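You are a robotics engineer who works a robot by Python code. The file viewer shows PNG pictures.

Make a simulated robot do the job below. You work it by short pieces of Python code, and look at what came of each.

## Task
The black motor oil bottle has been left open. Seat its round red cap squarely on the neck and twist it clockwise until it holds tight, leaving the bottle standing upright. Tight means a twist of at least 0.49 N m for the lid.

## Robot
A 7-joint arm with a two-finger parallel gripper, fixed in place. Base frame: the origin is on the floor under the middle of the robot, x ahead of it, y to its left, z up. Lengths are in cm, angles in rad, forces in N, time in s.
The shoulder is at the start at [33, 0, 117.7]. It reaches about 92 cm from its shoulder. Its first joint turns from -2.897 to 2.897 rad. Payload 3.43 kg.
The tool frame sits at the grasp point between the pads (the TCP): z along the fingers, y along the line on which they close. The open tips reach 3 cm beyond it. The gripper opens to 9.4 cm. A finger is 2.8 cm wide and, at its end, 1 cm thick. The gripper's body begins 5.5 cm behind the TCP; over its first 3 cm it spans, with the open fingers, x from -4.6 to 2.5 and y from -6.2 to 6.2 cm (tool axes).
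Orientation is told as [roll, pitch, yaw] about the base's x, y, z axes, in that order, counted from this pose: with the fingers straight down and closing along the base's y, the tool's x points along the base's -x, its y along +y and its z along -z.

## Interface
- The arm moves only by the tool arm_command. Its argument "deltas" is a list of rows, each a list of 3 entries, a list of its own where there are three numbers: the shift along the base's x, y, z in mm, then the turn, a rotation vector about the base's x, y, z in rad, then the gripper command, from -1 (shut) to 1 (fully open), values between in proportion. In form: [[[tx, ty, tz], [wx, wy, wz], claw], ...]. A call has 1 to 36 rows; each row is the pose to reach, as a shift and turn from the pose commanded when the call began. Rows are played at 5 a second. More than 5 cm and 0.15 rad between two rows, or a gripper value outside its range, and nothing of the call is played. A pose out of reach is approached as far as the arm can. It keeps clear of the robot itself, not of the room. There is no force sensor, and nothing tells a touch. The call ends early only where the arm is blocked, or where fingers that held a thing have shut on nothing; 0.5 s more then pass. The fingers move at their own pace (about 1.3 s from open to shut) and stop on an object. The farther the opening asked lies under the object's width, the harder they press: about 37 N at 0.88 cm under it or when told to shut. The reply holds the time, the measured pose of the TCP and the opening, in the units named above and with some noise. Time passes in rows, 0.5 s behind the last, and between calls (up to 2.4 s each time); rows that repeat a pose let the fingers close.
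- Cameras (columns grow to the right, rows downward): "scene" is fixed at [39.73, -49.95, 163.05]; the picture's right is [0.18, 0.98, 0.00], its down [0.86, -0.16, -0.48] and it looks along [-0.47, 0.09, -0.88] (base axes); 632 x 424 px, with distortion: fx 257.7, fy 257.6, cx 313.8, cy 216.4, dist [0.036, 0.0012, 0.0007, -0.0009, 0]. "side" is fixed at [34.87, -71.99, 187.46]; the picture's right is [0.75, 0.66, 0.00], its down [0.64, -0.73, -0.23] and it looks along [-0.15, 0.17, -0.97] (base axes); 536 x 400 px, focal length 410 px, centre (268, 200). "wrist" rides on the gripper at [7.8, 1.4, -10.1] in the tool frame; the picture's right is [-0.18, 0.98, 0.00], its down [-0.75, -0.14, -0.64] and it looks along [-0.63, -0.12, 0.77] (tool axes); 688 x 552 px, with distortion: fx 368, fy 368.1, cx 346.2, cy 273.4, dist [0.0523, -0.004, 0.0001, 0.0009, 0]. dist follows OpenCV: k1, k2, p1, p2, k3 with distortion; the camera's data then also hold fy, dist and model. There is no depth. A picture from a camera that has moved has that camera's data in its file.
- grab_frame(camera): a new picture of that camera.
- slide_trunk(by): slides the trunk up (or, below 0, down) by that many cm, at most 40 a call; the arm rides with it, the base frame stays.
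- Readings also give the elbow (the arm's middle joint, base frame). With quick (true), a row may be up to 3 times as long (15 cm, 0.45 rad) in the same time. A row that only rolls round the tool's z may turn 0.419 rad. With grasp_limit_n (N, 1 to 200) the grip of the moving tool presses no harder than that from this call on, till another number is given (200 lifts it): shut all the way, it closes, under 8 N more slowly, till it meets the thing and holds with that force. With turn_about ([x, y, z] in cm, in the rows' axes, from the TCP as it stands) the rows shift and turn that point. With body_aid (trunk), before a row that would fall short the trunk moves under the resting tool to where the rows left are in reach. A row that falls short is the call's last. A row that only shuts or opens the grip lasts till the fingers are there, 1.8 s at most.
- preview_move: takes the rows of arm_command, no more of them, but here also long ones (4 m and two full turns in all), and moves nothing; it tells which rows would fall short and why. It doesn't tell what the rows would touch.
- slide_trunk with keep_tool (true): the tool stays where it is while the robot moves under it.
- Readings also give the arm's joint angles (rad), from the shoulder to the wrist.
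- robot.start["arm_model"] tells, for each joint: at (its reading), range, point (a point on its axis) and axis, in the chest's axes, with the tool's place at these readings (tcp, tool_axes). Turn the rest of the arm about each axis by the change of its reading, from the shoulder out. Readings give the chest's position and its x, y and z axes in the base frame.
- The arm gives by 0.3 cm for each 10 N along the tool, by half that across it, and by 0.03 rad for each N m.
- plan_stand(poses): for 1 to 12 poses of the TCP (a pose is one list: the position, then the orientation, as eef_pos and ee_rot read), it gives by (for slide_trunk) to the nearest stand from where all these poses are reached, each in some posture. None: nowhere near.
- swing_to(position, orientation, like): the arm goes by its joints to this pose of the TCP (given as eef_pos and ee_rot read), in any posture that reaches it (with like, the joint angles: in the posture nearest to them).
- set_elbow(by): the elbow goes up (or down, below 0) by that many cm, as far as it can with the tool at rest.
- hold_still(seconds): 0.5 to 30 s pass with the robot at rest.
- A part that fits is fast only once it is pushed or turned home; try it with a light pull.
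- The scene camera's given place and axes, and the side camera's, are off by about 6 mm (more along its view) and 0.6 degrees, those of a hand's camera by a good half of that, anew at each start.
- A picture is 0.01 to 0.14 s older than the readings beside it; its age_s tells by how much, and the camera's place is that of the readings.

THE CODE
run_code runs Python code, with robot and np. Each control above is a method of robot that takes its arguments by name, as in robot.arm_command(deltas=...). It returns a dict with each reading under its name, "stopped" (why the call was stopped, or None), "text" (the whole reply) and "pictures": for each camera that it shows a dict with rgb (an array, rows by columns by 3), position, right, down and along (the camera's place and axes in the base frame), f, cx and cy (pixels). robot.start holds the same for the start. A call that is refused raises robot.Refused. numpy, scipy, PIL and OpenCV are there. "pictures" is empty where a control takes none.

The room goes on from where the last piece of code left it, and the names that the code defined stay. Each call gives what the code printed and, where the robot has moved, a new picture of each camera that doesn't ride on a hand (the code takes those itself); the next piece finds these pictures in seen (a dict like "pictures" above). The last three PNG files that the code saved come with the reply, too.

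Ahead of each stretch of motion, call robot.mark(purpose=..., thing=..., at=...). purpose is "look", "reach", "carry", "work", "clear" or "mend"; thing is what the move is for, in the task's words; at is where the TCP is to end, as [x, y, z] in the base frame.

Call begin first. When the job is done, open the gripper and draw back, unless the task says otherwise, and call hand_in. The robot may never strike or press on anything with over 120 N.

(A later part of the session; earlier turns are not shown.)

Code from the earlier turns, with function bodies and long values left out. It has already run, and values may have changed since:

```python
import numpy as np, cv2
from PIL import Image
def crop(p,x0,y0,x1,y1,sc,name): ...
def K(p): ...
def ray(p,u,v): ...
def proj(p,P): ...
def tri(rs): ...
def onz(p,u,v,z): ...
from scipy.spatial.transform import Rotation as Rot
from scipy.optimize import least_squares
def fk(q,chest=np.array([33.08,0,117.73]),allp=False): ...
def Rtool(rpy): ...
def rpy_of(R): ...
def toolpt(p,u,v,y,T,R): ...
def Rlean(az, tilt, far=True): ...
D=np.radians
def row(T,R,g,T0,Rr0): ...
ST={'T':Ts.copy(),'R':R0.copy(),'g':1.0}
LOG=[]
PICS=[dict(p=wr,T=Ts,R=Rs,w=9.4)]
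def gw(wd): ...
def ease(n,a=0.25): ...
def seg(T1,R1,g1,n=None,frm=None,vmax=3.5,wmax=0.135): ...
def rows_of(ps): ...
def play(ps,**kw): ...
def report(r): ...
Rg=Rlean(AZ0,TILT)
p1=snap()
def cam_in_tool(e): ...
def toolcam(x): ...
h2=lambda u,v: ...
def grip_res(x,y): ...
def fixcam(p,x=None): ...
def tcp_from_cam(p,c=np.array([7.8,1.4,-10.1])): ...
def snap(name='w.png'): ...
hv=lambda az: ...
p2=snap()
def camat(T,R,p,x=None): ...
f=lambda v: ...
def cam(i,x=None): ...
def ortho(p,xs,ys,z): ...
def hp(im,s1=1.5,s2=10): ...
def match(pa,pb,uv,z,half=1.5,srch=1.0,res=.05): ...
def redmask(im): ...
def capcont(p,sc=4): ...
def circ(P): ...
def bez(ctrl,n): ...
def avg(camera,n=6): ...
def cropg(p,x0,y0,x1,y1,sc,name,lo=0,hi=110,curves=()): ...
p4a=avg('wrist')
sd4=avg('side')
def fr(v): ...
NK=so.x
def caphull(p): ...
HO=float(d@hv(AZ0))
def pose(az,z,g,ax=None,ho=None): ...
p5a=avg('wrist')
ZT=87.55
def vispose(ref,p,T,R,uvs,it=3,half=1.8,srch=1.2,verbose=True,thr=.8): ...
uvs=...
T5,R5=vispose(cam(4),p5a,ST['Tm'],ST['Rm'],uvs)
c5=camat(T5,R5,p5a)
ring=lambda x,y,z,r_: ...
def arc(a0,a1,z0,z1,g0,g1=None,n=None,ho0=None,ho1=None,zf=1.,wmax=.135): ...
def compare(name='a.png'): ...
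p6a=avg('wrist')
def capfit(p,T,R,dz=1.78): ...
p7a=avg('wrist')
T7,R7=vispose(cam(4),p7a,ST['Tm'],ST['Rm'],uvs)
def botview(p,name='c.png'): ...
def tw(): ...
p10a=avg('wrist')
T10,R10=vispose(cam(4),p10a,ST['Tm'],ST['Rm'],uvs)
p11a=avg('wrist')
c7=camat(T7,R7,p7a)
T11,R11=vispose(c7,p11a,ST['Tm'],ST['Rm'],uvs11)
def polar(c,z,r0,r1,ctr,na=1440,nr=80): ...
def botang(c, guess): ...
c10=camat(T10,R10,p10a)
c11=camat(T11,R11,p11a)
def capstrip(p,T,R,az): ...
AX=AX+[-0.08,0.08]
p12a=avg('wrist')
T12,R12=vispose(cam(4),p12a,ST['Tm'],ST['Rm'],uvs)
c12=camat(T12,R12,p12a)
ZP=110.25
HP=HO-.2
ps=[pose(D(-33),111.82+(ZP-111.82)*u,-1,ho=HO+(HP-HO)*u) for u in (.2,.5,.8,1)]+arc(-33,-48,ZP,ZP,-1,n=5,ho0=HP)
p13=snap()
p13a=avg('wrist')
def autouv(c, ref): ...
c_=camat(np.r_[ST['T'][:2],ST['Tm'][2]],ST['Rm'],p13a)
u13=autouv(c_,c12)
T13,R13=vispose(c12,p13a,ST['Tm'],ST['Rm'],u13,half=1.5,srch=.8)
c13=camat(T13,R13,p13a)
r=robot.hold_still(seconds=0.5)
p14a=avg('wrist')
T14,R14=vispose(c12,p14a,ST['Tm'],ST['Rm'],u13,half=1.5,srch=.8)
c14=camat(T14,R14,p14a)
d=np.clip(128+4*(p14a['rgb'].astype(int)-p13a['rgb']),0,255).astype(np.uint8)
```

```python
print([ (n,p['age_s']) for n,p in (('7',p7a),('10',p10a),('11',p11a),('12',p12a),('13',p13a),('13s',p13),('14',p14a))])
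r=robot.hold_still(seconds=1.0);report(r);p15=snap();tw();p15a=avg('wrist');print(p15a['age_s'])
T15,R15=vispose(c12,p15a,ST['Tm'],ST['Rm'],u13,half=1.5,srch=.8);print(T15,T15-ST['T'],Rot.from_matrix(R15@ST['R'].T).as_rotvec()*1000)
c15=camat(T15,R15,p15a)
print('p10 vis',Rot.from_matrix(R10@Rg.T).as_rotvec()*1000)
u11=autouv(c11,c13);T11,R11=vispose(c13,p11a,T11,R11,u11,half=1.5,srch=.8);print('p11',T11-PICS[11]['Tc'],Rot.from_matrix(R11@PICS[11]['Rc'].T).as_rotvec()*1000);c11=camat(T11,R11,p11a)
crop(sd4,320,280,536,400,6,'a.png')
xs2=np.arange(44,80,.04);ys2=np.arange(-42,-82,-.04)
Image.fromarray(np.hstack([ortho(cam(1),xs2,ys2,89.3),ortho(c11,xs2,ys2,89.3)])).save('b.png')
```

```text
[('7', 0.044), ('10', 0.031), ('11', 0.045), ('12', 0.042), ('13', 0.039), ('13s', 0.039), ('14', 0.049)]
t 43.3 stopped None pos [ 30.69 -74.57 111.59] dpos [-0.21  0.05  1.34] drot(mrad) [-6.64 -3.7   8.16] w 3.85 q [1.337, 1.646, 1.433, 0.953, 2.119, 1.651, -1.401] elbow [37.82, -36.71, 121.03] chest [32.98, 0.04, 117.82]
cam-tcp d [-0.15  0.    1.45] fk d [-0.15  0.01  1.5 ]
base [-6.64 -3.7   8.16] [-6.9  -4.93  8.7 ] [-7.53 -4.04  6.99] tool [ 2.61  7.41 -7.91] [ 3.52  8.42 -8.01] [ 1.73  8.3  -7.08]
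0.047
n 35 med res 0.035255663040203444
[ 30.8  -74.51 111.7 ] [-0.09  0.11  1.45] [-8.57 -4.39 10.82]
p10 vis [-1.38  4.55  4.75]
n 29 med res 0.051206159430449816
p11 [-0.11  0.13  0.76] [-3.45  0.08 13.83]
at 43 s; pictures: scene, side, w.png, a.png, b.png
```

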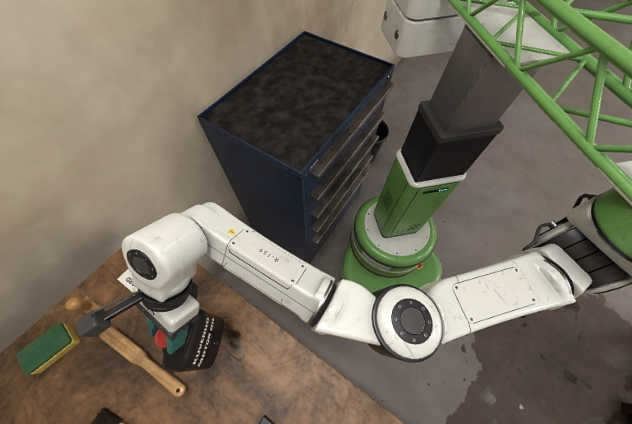

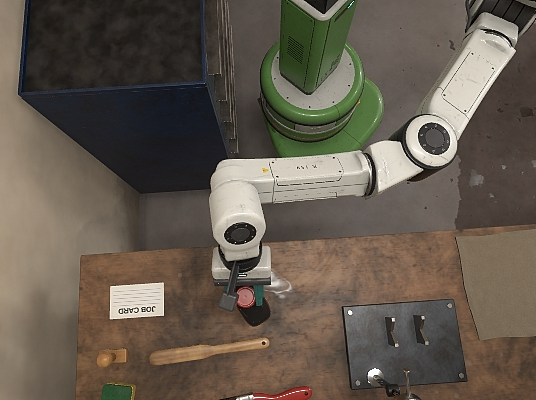

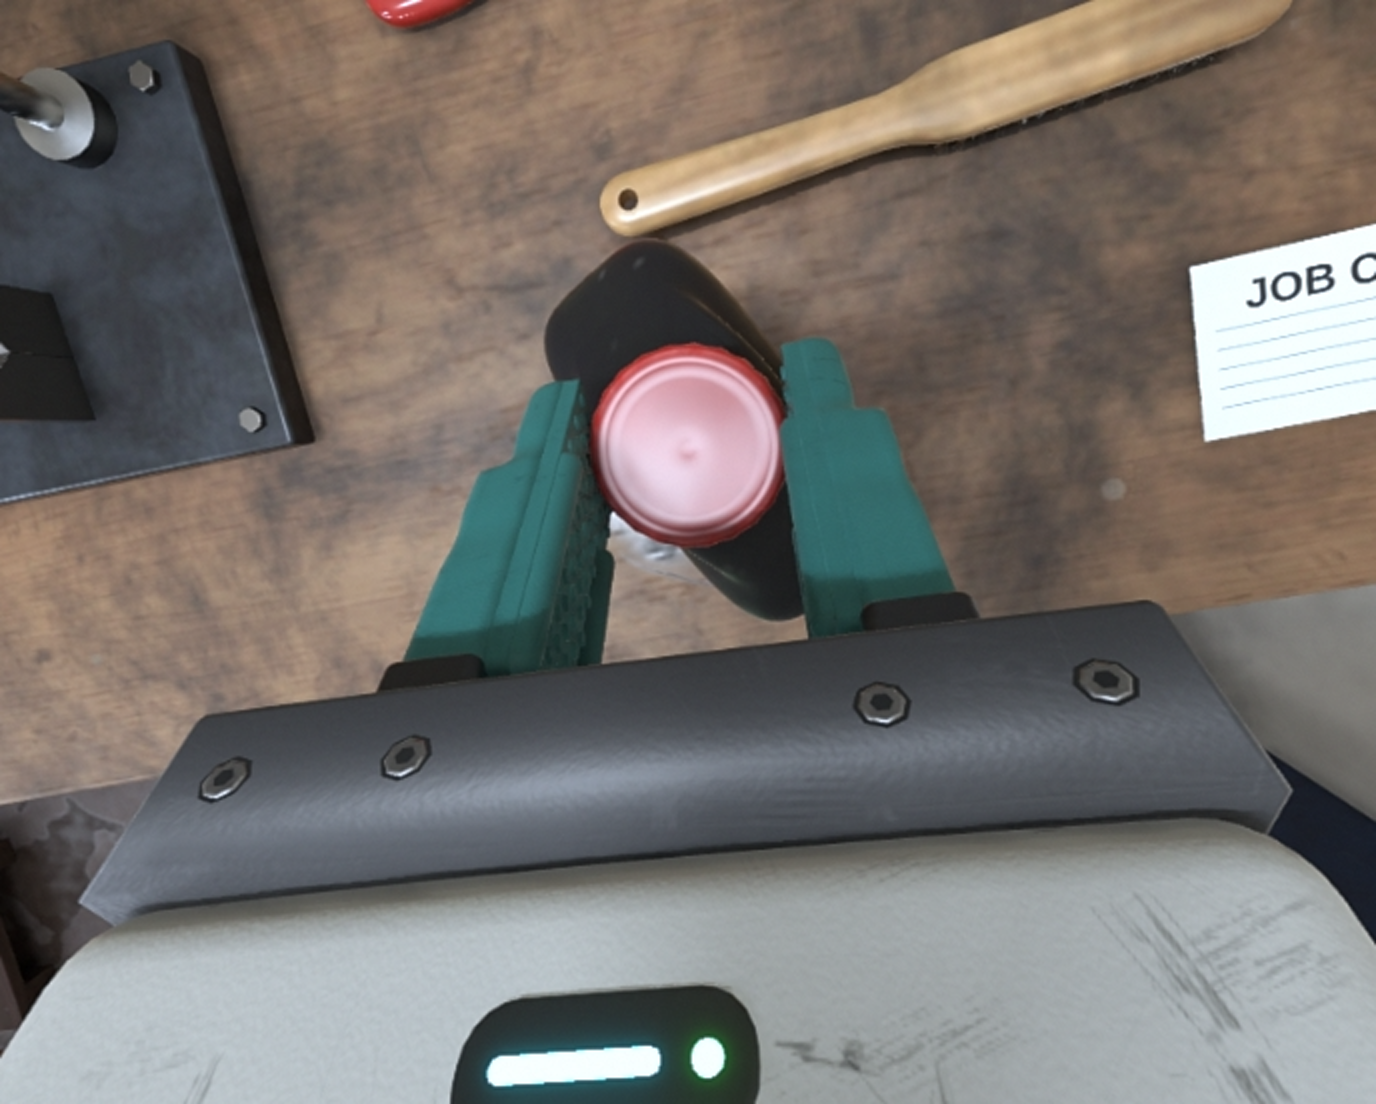

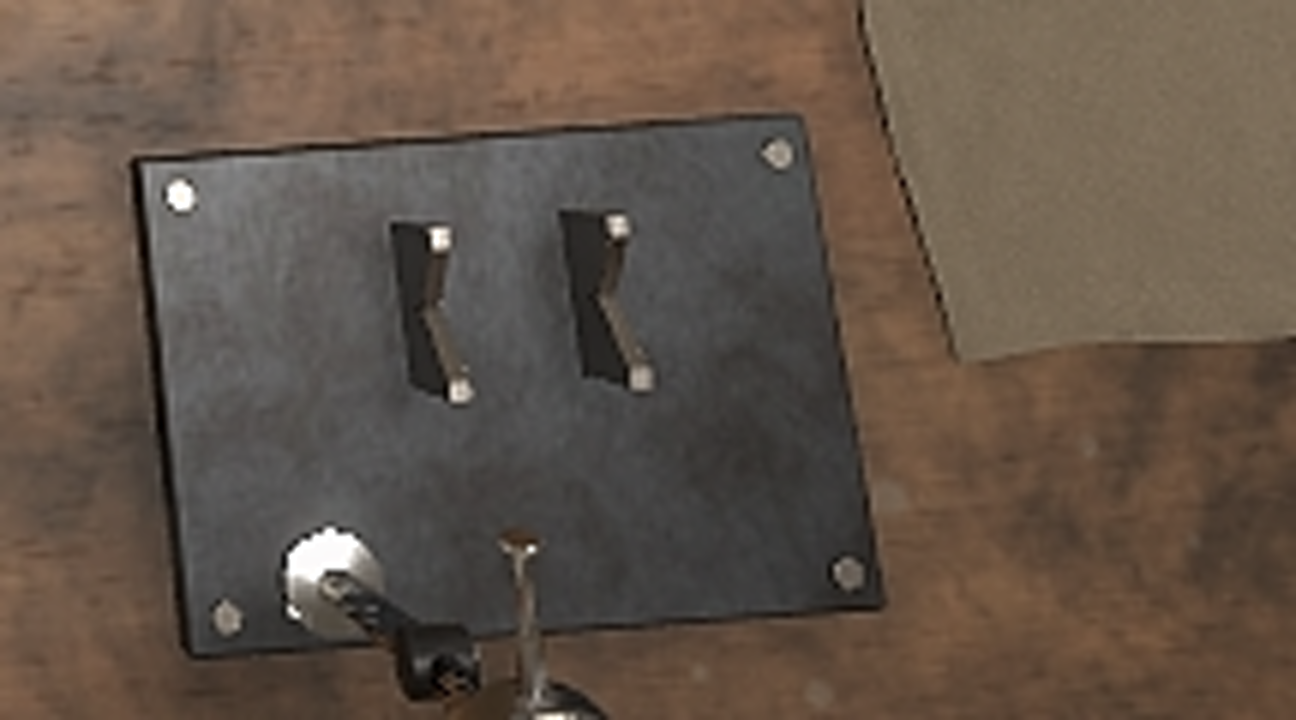

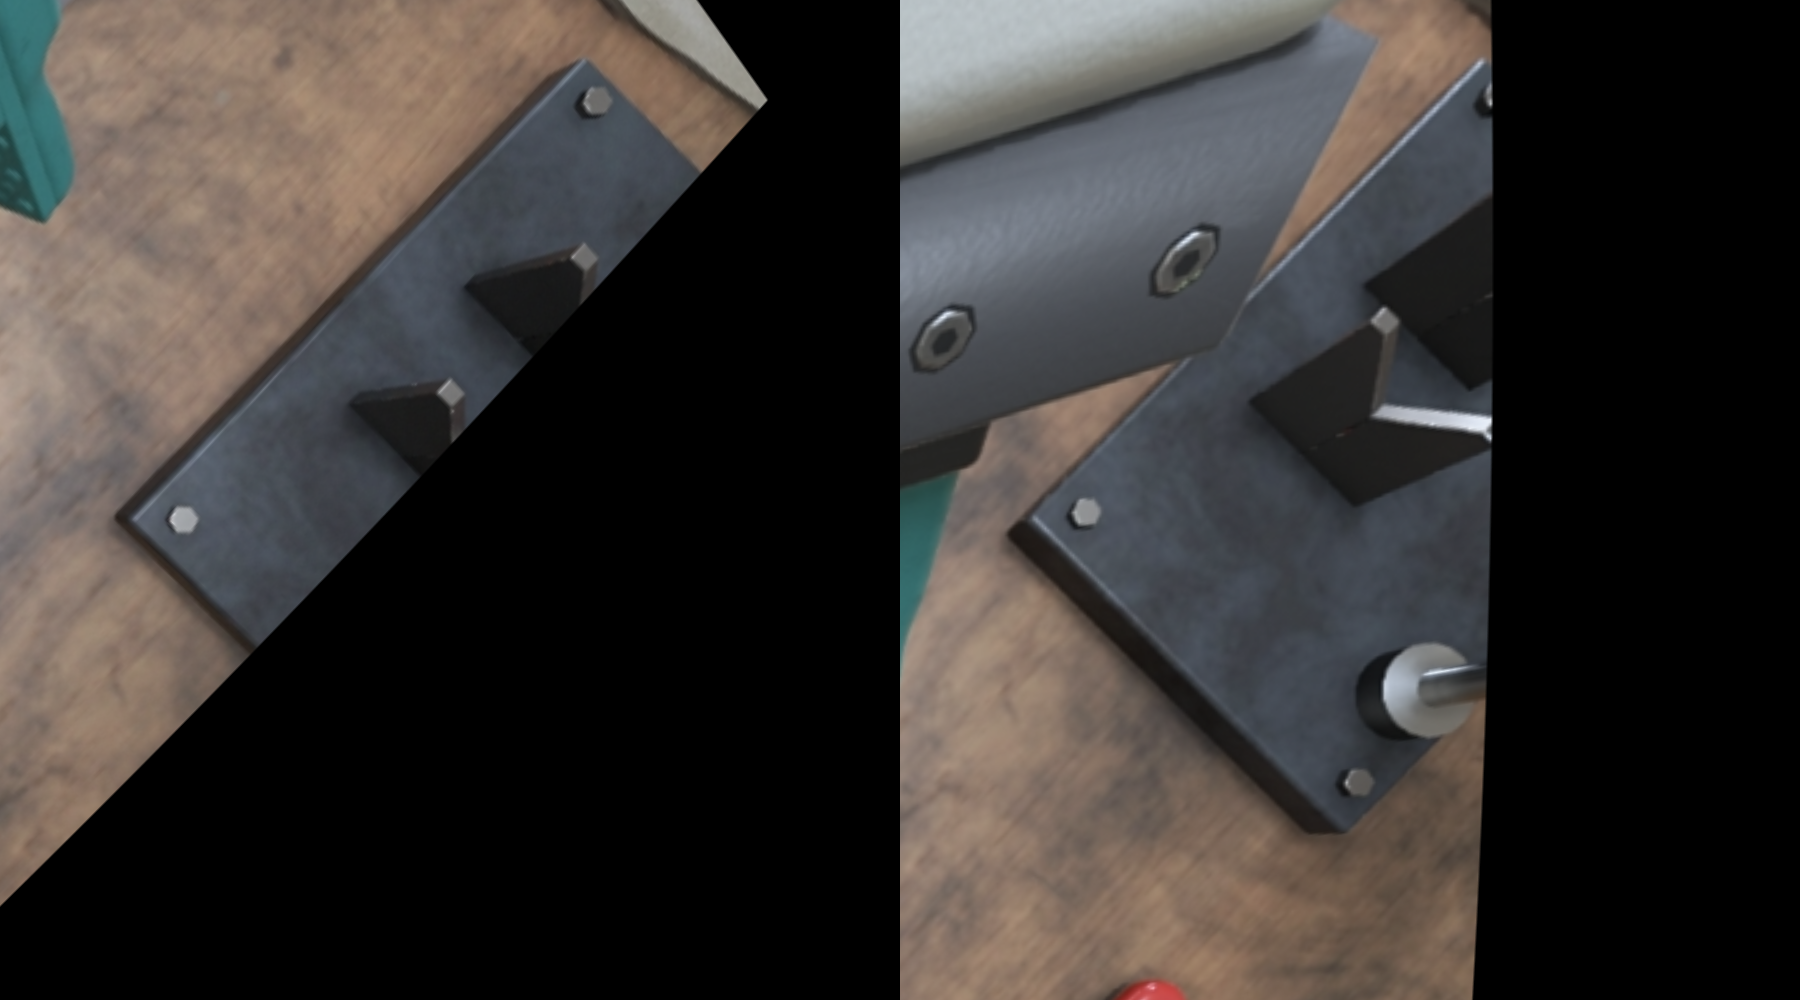

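```python
cropg(cam(1),70,0,230,70,9,'a.png',hi=200)
Image.fromarray(np.hstack([cropg(p4a,0,0,100,100,8,None,hi=200),cropg(p11a,0,280,100,380,8,None,hi=200)])).save('b.png')
Image.fromarray(np.hstack([cropg(p1,470,30,600,210,5,None,hi=160),cropg(p2,598,0,688,300,3,None,hi=160)])).save('c.png')
```

```text
at 43 s; pictures: a.png, b.png, c.png
```

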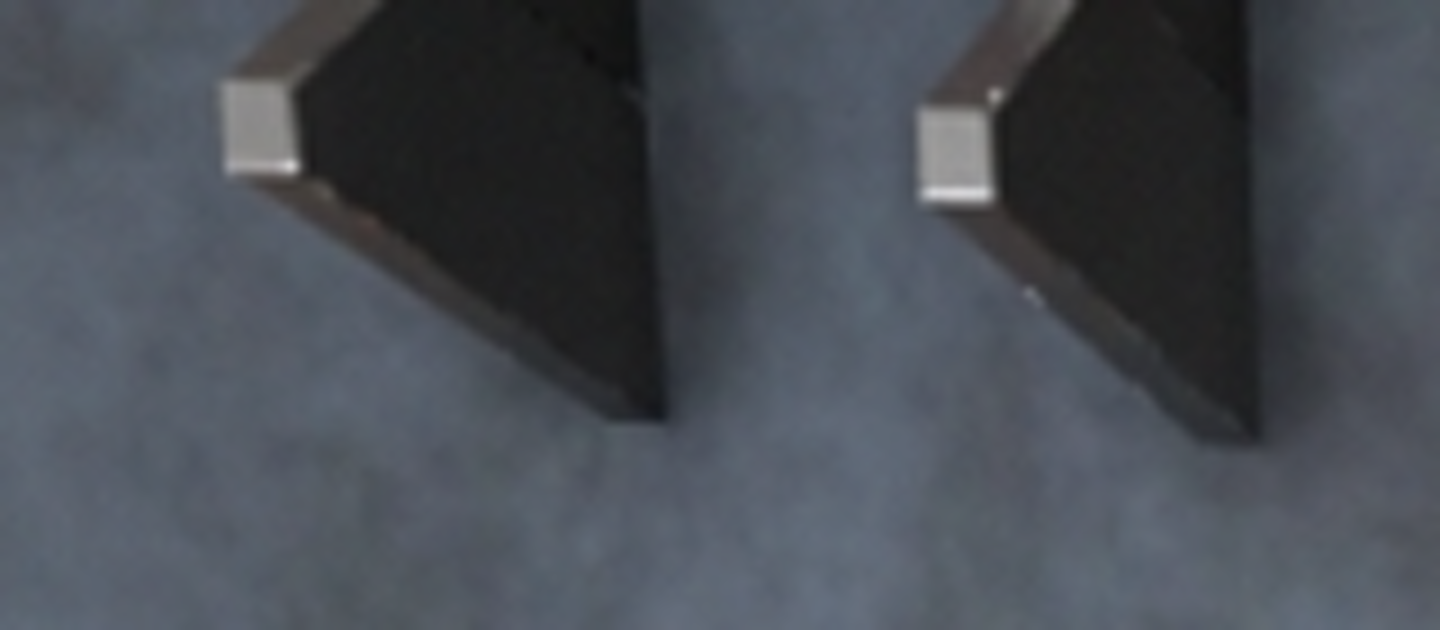

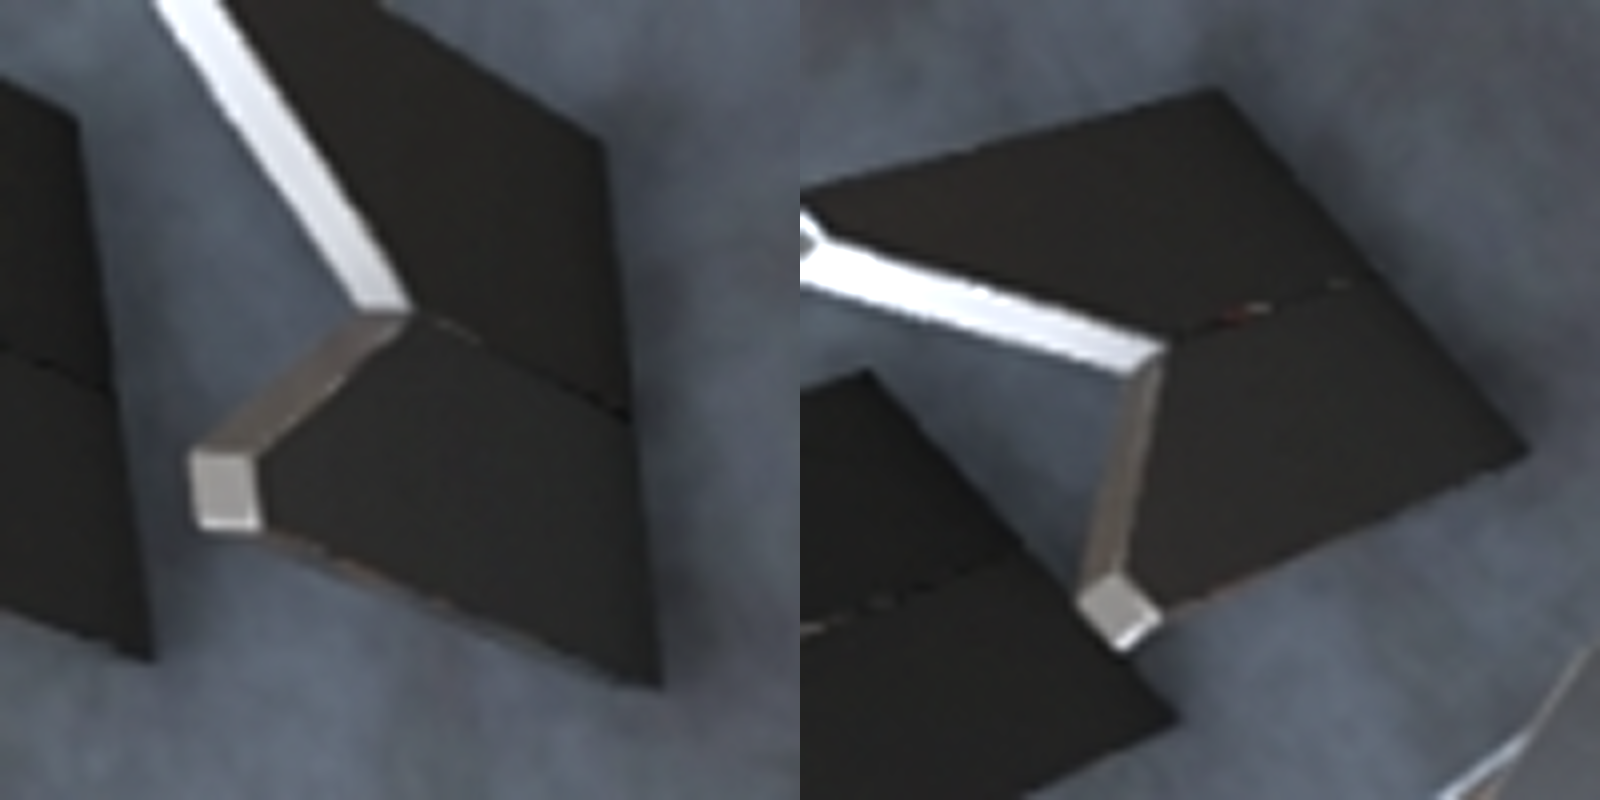

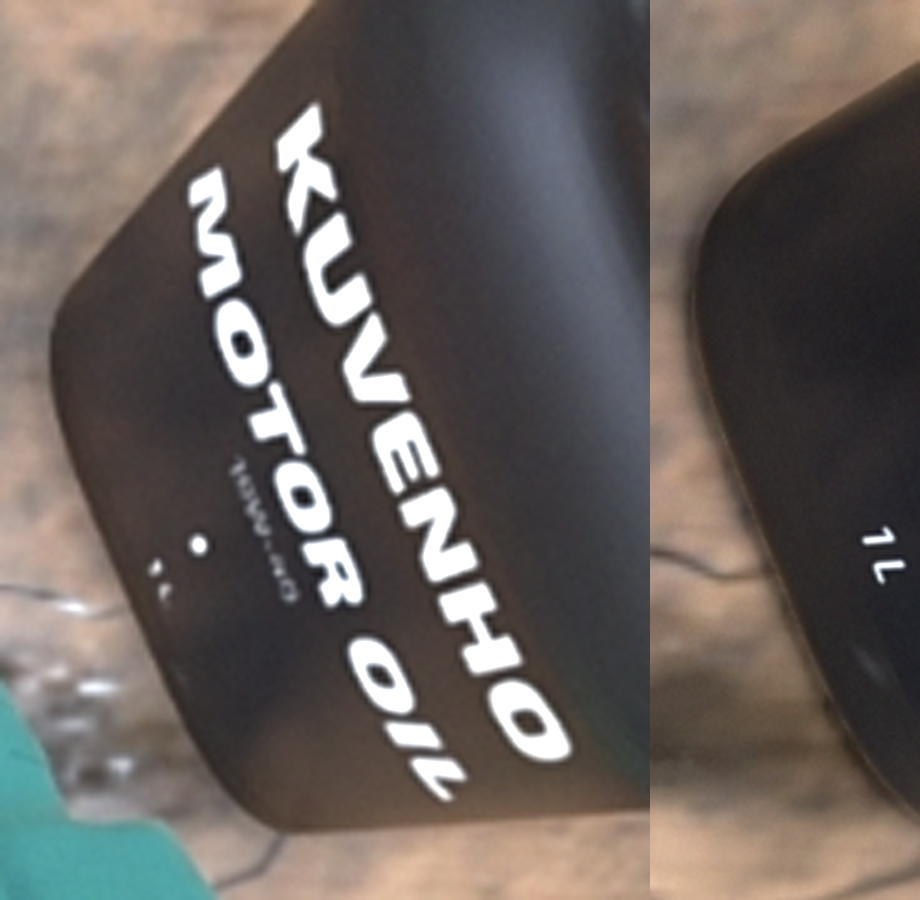

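```python
fo=[(cam(1),(70,0),9,[((0,0,0,0),(1262,443)),((0,1,0,0),(1203,441)),((0,0,0,1),(995,203)),((0,1,0,1),(920,201)),((1,0,0,0),(668,421)),((1,1,0,0),(610,419)),((1,0,0,1),(301,175)),((1,1,0,1),(226,173))]),
(cam(4),(0,0),8,[((0,0,0,0),(664,688)),((0,0,1,0),(604,141)),((0,0,0,1),(262,532)),((0,1,0,1),(197,529)),((1,0,0,0),(156,662)),((1,0,1,0),(78,119))]),
(c11,(0,280),8,[((0,0,0,0),(732,449)),((0,0,1,0),(420,87)),((0,0,0,1),(363,620)),((0,1,0,1),(322,653)),((1,0,0,0),(381,718)),((1,0,1,0),(69,368))])]
def fpt(v,k):
    x,y,z,a,p,t,L,H=v;return np.array([x,y,z+k[3]*H])+hv(a)*k[2]*L+hv(a+np.pi/2)*(k[0]*p+k[1]*t)
def ffx(v,fo=fo): return np.concatenate([(proj(c,[fpt(v,k) for k,_ in ob])-(np.array([q for _,q in ob])/s_-.5+o)).ravel() for c,o,s_,ob in fo])
so=least_squares(ffx,[58,-58,89.3,-.78,6.5,.8,5.9,7]);FX=so.x;print(FX,np.degrees(FX[3]),so.fun.std(),'gap',FX[4]-FX[5])
# bottle
ZS=np.r_[np.linspace(0,1.2,13),np.linspace(1.5,20.5,77)]
def prof(v):
    x,y,a,A,B,n,z1,z2,rb=v
    ins=np.where(ZS<rb,rb-np.sqrt(np.clip(rb**2-(rb-ZS)**2,0,None)),0)
    u=np.clip((ZS-z1)/(z2-z1),0,1);s_=(1-np.cos(np.pi*u))/2
    return (A-ins)*(1-s_)+1.71*s_,(B-ins)*(1-s_)+1.71*s_,n*(1-s_)+2*s_
def sil(v,c,uv):
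    d_=np.array(c.get('dist',np.zeros(5)),float);xy=cv2.undistortPoints(np.array(uv,float)[:,None,:],K(c),d_)[:,0]
    d=xy[:,:1]*c['right']+xy[:,1:]*c['down']+c['along'];o=c['position']
    t=(ZT+ZS[None,:]-o[2])/d[:,2:];X=o[0]+d[:,:1]*t-v[0];Y=o[1]+d[:,1:2]*t-v[1]
    U=X*np.cos(v[2])+Y*np.sin(v[2]);V=-X*np.sin(v[2])+Y*np.cos(v[2]);a,b,n=prof(v)
    S=((abs(U)/a)**n+(abs(V)/b)**n)**(1/n);G=np.hypot((abs(U)/a/S)**(n-1)/a,(abs(V)/b/S)**(n-1)/b)
    return ((S-1)/G).min(1)
def outline(v,c):
    H,W=c['rgb'].shape[:2];gx,gy=np.meshgrid(np.arange(0,W,2),np.arange(0,min(H,400),2))
    m=(sil(v,c,np.c_[gx.ravel(),gy.ravel()])<0).reshape(gx.shape).astype(np.uint8)
    cs,_=cv2.findContours(m,cv2.RETR_EXTERNAL,cv2.CHAIN_APPROX_NONE);P=max(cs,key=len)[:,0]*2.
    from scipy.ndimage import gaussian_filter1d as gf
    P=gf(P,2,axis=0,mode='wrap');t=np.roll(P,-2,0)-np.roll(P,2,0);t/=np.linalg.norm(t,axis=1)[:,None];nrm=np.c_[-t[:,1],t[:,0]]
    if ((P-P.mean(0))*nrm).sum()<0:nrm=-nrm
    return P[::2]+nrm[::2],nrm[::2]
def edges(v,c,w_=7,anybg=False):
    P,N=outline(v,c);ss=np.arange(-w_-4,w_+4.01,.25);out=[];H,W=c['rgb'].shape[:2]
    for p,n in zip(P,N):
        q=(p+ss[:,None]*n).astype(np.float32)
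        if q.min()<1 or q[:,0].max()>W-2:continue
        col=cv2.remap(c['rgb'].astype(np.float32),q[None,:,0],q[None,:,1],cv2.INTER_CUBIC)[0];g=col.mean(1);dg=g[4:]-g[:-4]
        k=int(np.argmax(dg[14:-14]))+16;ci=col[k-12:k-6].mean(0);co=col[k+6:k+12].mean(0)
        if ci.mean()<85 and abs(ci[1]-ci[0])<20 and co.mean()>ci.mean()+22 and (anybg or co[0]>co[2]+5) and co[0]<1.45*co[1] and co[1]<co[0]+22:out.append(q[k])
    return np.array(out)
c6=camat(np.array([32.38,-74.83,111.95]),PICS[6]['R'],p6a)
cams=[cam(1),cam(2),cam(4),c5,c7,c10,c6]
BV=np.array([31.6,-75.36,D(-15),5.6,2.75,4,15,20.5,.6])
for it in range(3):
    E=[edges(BV,c,w_=(8,4,3)[it]) for c in cams]
    so=least_squares(lambda v:np.r_[np.concatenate([sil(v,c,e) for c,e in zip(cams,E)]),(v[7]-20.5)*.1],BV,loss='soft_l1',f_scale=.03);BV=so.x
    print(BV,np.degrees(BV[2]),[len(e) for e in E],np.median(abs(so.fun)))
print([round(float(np.median(sil(BV,c,e))),3) for c,e in zip(cams,E)])
X,e=tri([ray(cam(1),470+160/5-.5,30+597/5-.5),ray(cam(2),598+(873-650)/3-.5,570/3-.5)]);print('L',X,e,(X-np.r_[NK[:2],0])@hv(BV[2]+np.pi/2))
Image.fromarray(np.hstack([cropg(cams[2],290,30,470,330,3,None,hi=200,curves=[(E[2],(0,255,0))]),cropg(cams[4],265,30,445,330,3,None,hi=200,curves=[(E[4],(0,255,0))]),cropg(cams[0],470,0,688,300,3,None,hi=200,curves=[(E[0],(0,255,0))])])).save('a.png')
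```

```text
[ 57.78 -58.14  89.45  -0.78   6.52   0.7    5.96   5.26] -44.83486546386996 0.35560683837069385 gap 5.826294157803783
code28:21: RuntimeWarning: invalid value encountered in power
  S=((abs(U)/a)**n+(abs(V)/b)**n)**(1/n);G=np.hypot((abs(U)/a/S)**(n-1)/a,(abs(V)/b/S)**(n-1)/b)
[ 31.6  -75.39  -0.26   5.9    2.87   4.01  14.52  20.78   0.64] -14.915843385787433 [79, 33, 74, 57, 67, 70, 56] 0.02327489387431924
[ 31.6  -75.39  -0.26   5.91   2.87   4.02  14.47  20.83   0.73] -14.93604616513885 [84, 38, 78, 60, 78, 79, 63] 0.02533996448261813
[ 31.6  -75.39  -0.26   5.9    2.87   4.02  14.48  20.83   0.72] -14.900423552167391 [82, 36, 77, 59, 78, 80, 61] 0.023307847213686853
[-0.012, 0.042, 0.012, -0.0, -0.001, -0.002, 0.048]
L [ 32.16 -72.49  90.25] [np.float64(0.05), np.float64(0.05)] 2.916162509303285
at 43 s; pictures: a.png
```

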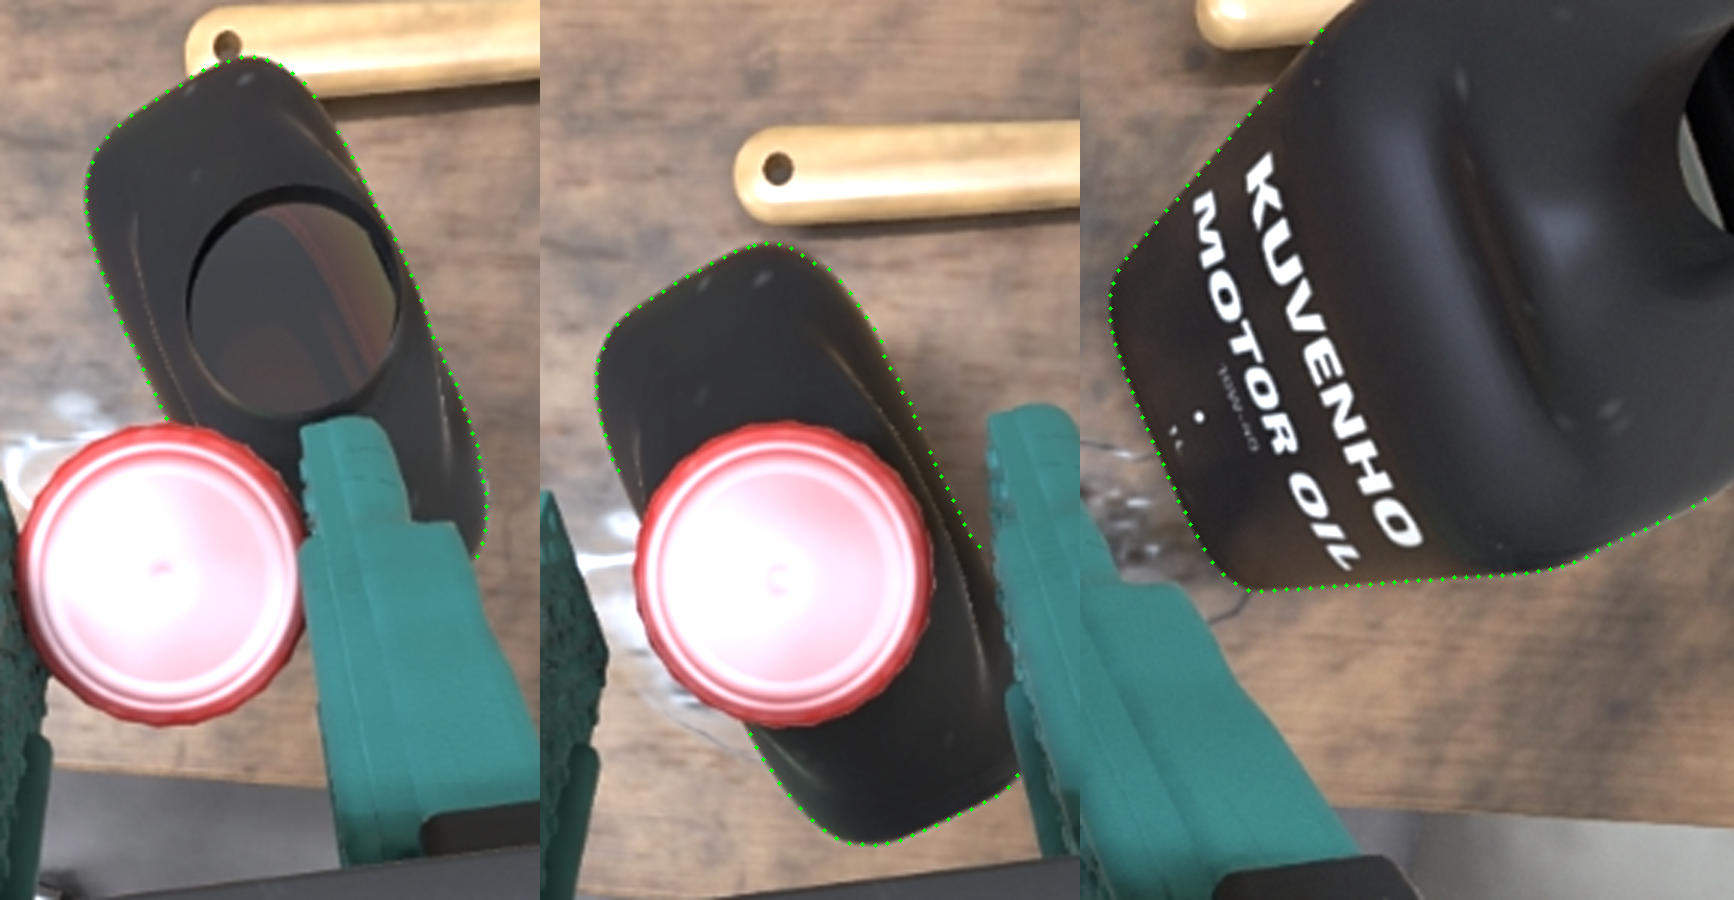

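```python
import warnings;warnings.filterwarnings('ignore')
B0=BV.copy();B0[:3]=0
ZC=109.95   # height of the cap's widest ring when the bottle stands on the bench
def inbottle(c,C,Rb):
    return dict(c,position=Rb.T@(c['position']-C)+[0,0,ZC],right=Rb.T@c['right'],down=Rb.T@c['down'],along=Rb.T@c['along'])
def Rbot(v): return Rot.from_rotvec([v[1],v[2],0]).as_matrix()@Rot.from_rotvec([0,0,v[0]]).as_matrix()
def botpose(p,T,R,guess,anybg=False,name=None):
    c=camat(T,R,p);C=np.r_[capfit(p,T,R)[0],T[2]-1.76];v=np.array([D(guess),0,0])
    for w_ in (7,3):
        e=edges(B0,inbottle(c,C,Rbot(v)),w_=w_,anybg=anybg)
        so=least_squares(lambda v:sil(B0,inbottle(c,C,Rbot(v)),e),v,loss='soft_l1',f_scale=.02);v=so.x
    base=C+Rbot(v)@[0,0,ZT-ZC];az=np.degrees(np.arctan2(R[1,1],R[0,1]))+90;az=(az+180)%360-180
    print('heading %.2f rel %.2f tilt'%(np.degrees(v[0]),np.degrees(v[0])-az),v[1:]*1000,'cap',C,'base',base,'n',len(e),'res %.3f'%np.median(abs(so.fun)))
    if name:cropg(p,240,90,460,330,4,name,hi=200,curves=[(e,(0,255,0))])
    return v,C,base
ST_w=ST['w']
for n,(p,T,R,g_) in dict(p5=(p5a,T5,R5,-15),p7=(p7a,T7,R7,-15),p10=(p10a,T10,R10,-15),p11=(p11a,T11,R11,-46),p12=(p12a,T12,R12,-6),p13=(p13a,T13,R13,-17),p15=(p15a,T15,R15,-17)).items():
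    print(n,end=' ');v15,C15,_=botpose(p,T,R,g_)
SL=fpt(FX,(0,0,.5,0))+hv(FX[3]+np.pi/2)*(FX[4]+FX[5])/2;print('slot',SL)
AZS=-47.5+np.degrees(FX[3]-v15[0]);print(AZS)
ZH=111.7+(FX[2]+FX[7]+1.5-ZT)+.22
def carry(ctrl,a0,a1,n):
    return [pose(D(a0+(a1-a0)*u),P[2],-1,ax=P[:2]) for P,u in zip(bez(ctrl,n),ease(n))]
ps=[pose(D(-48+.5*u),ZP+(111.9-ZP)*u,-1,ho=HP+(HO-HP)*u) for u in (.3,.65,1)]
ps+=carry([[*AX,111.9],[*AX,118],[38,-69,123],[*SL[:2],ZH]],-47.5,AZS,18)
print(np.array([p[0] for p in ps]))
print(robot.preview_move(deltas=rows_of(ps+[pose(D(AZS),113.5,-1,ax=SL[:2]),pose(D(AZS-40),113.5,-1,ax=SL[:2])]))['text'])
```

```text
p5 heading -13.87 rel 19.12 tilt [-6.38 14.89] cap [ 31.63 -75.36 110.31] base [ 31.3  -75.51  87.91] n 61 res 0.020
p7 heading -14.28 rel 18.47 tilt [-4.31  8.23] cap [ 31.63 -75.37 110.16] base [ 31.45 -75.46  87.76] n 76 res 0.033
p10 heading -15.35 rel 17.37 tilt [-1.74  3.77] cap [ 31.6  -75.41 110.  ] base [ 31.52 -75.45  87.6 ] n 80 res 0.020
p11 heading -44.89 rel 27.32 tilt [-0.69  2.02] cap [ 31.51 -75.23 109.95] base [ 31.47 -75.24  87.55] n 48 res 0.017
p12 heading -5.61 rel 27.38 tilt [-0.74  3.75] cap [ 31.49 -75.33 109.96] base [ 31.41 -75.35  87.56] n 53 res 0.011
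p13 heading -17.09 rel 30.04 tilt [-0.64  2.51] cap [ 31.56 -75.29 109.95] base [ 31.5  -75.31  87.55] n 49 res 0.012
p15 heading -17.39 rel 29.99 tilt [0.   3.42] cap [ 31.57 -75.3  109.94] base [ 31.5  -75.3   87.54] n 50 res 0.012
slot [ 62.43 -57.68  89.45]
-74.94627436659502
[[ 30.86 -74.57 110.75]
 [ 30.81 -74.52 111.32]
 [ 30.76 -74.47 111.9 ]
 [ 30.78 -74.45 112.48]
 [ 31.02 -74.23 113.85]
 [ 31.83 -73.56 115.65]
 [ 33.33 -72.43 117.33]
 [ 35.27 -71.07 118.61]
 [ 37.39 -69.68 119.51]
 [ 39.62 -68.3  120.16]
 [ 41.92 -66.94 120.6 ]
 [ 44.25 -65.61 120.91]
 [ 46.61 -64.32 121.09]
 [ 48.99 -63.05 121.18]
 [ 51.39 -61.81 121.2 ]
 [ 53.81 -60.59 121.15]
 [ 56.22 -59.41 121.04]
 [ 58.5  -58.31 120.89]
 [ 60.37 -57.43 120.74]
 [ 61.63 -56.84 120.63]
 [ 62.13 -56.61 120.58]]
every row is in reach
at 43 s; pictures: scene, side
```

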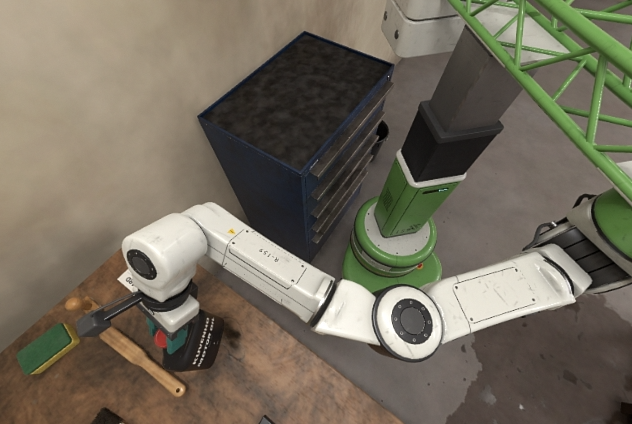

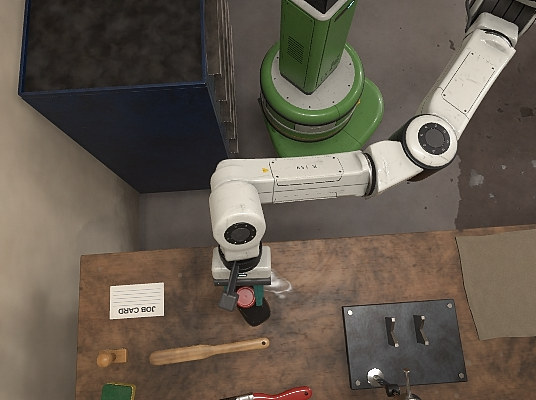

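```python
robot.mark(purpose='carry',thing='motor oil bottle',at=pose(D(AZS),113.6,-1,ax=SL[:2])[0].tolist())
r=play(ps);p16=snap();tw();p16a=avg('wrist')
v16,C16,b16=botpose(p16a,np.r_[ST['T'][:2],ST['Tm'][2]],ST['Rm'],-45,anybg=True,name='b.png')
sd16=avg('side');crop(sd16,320,250,500,400,6,'a.png')
```

```text
t 47.7 stopped None pos [ 62.25 -56.7  120.59] dpos [ 0.12 -0.09  0.01] drot(mrad) [3.99 2.88 2.47] w 3.85 q [0.401, 1.618, 1.105, 1.677, 1.831, 1.646, -0.71] elbow [65.82, -17.46, 121.22] chest [33.02, 0.05, 118.09]
cam-tcp d [0.01 0.03 0.1 ] fk d [-0.03  0.04  0.1 ]
base [3.99 2.88 2.47] [5.13 4.06 2.63] [2.31 3.25 1.7 ] tool [-0.27 -4.6  -3.01] [-0.93 -6.01 -3.57] [-1.35 -3.08 -2.74]
heading -44.70 rel 30.11 tilt [12.83 13.32] cap [ 62.46 -57.64 118.83] base [ 62.16 -57.35  96.43] n 47 res 0.019
at 48 s; pictures: scene, side, w.png, b.png, a.png
```

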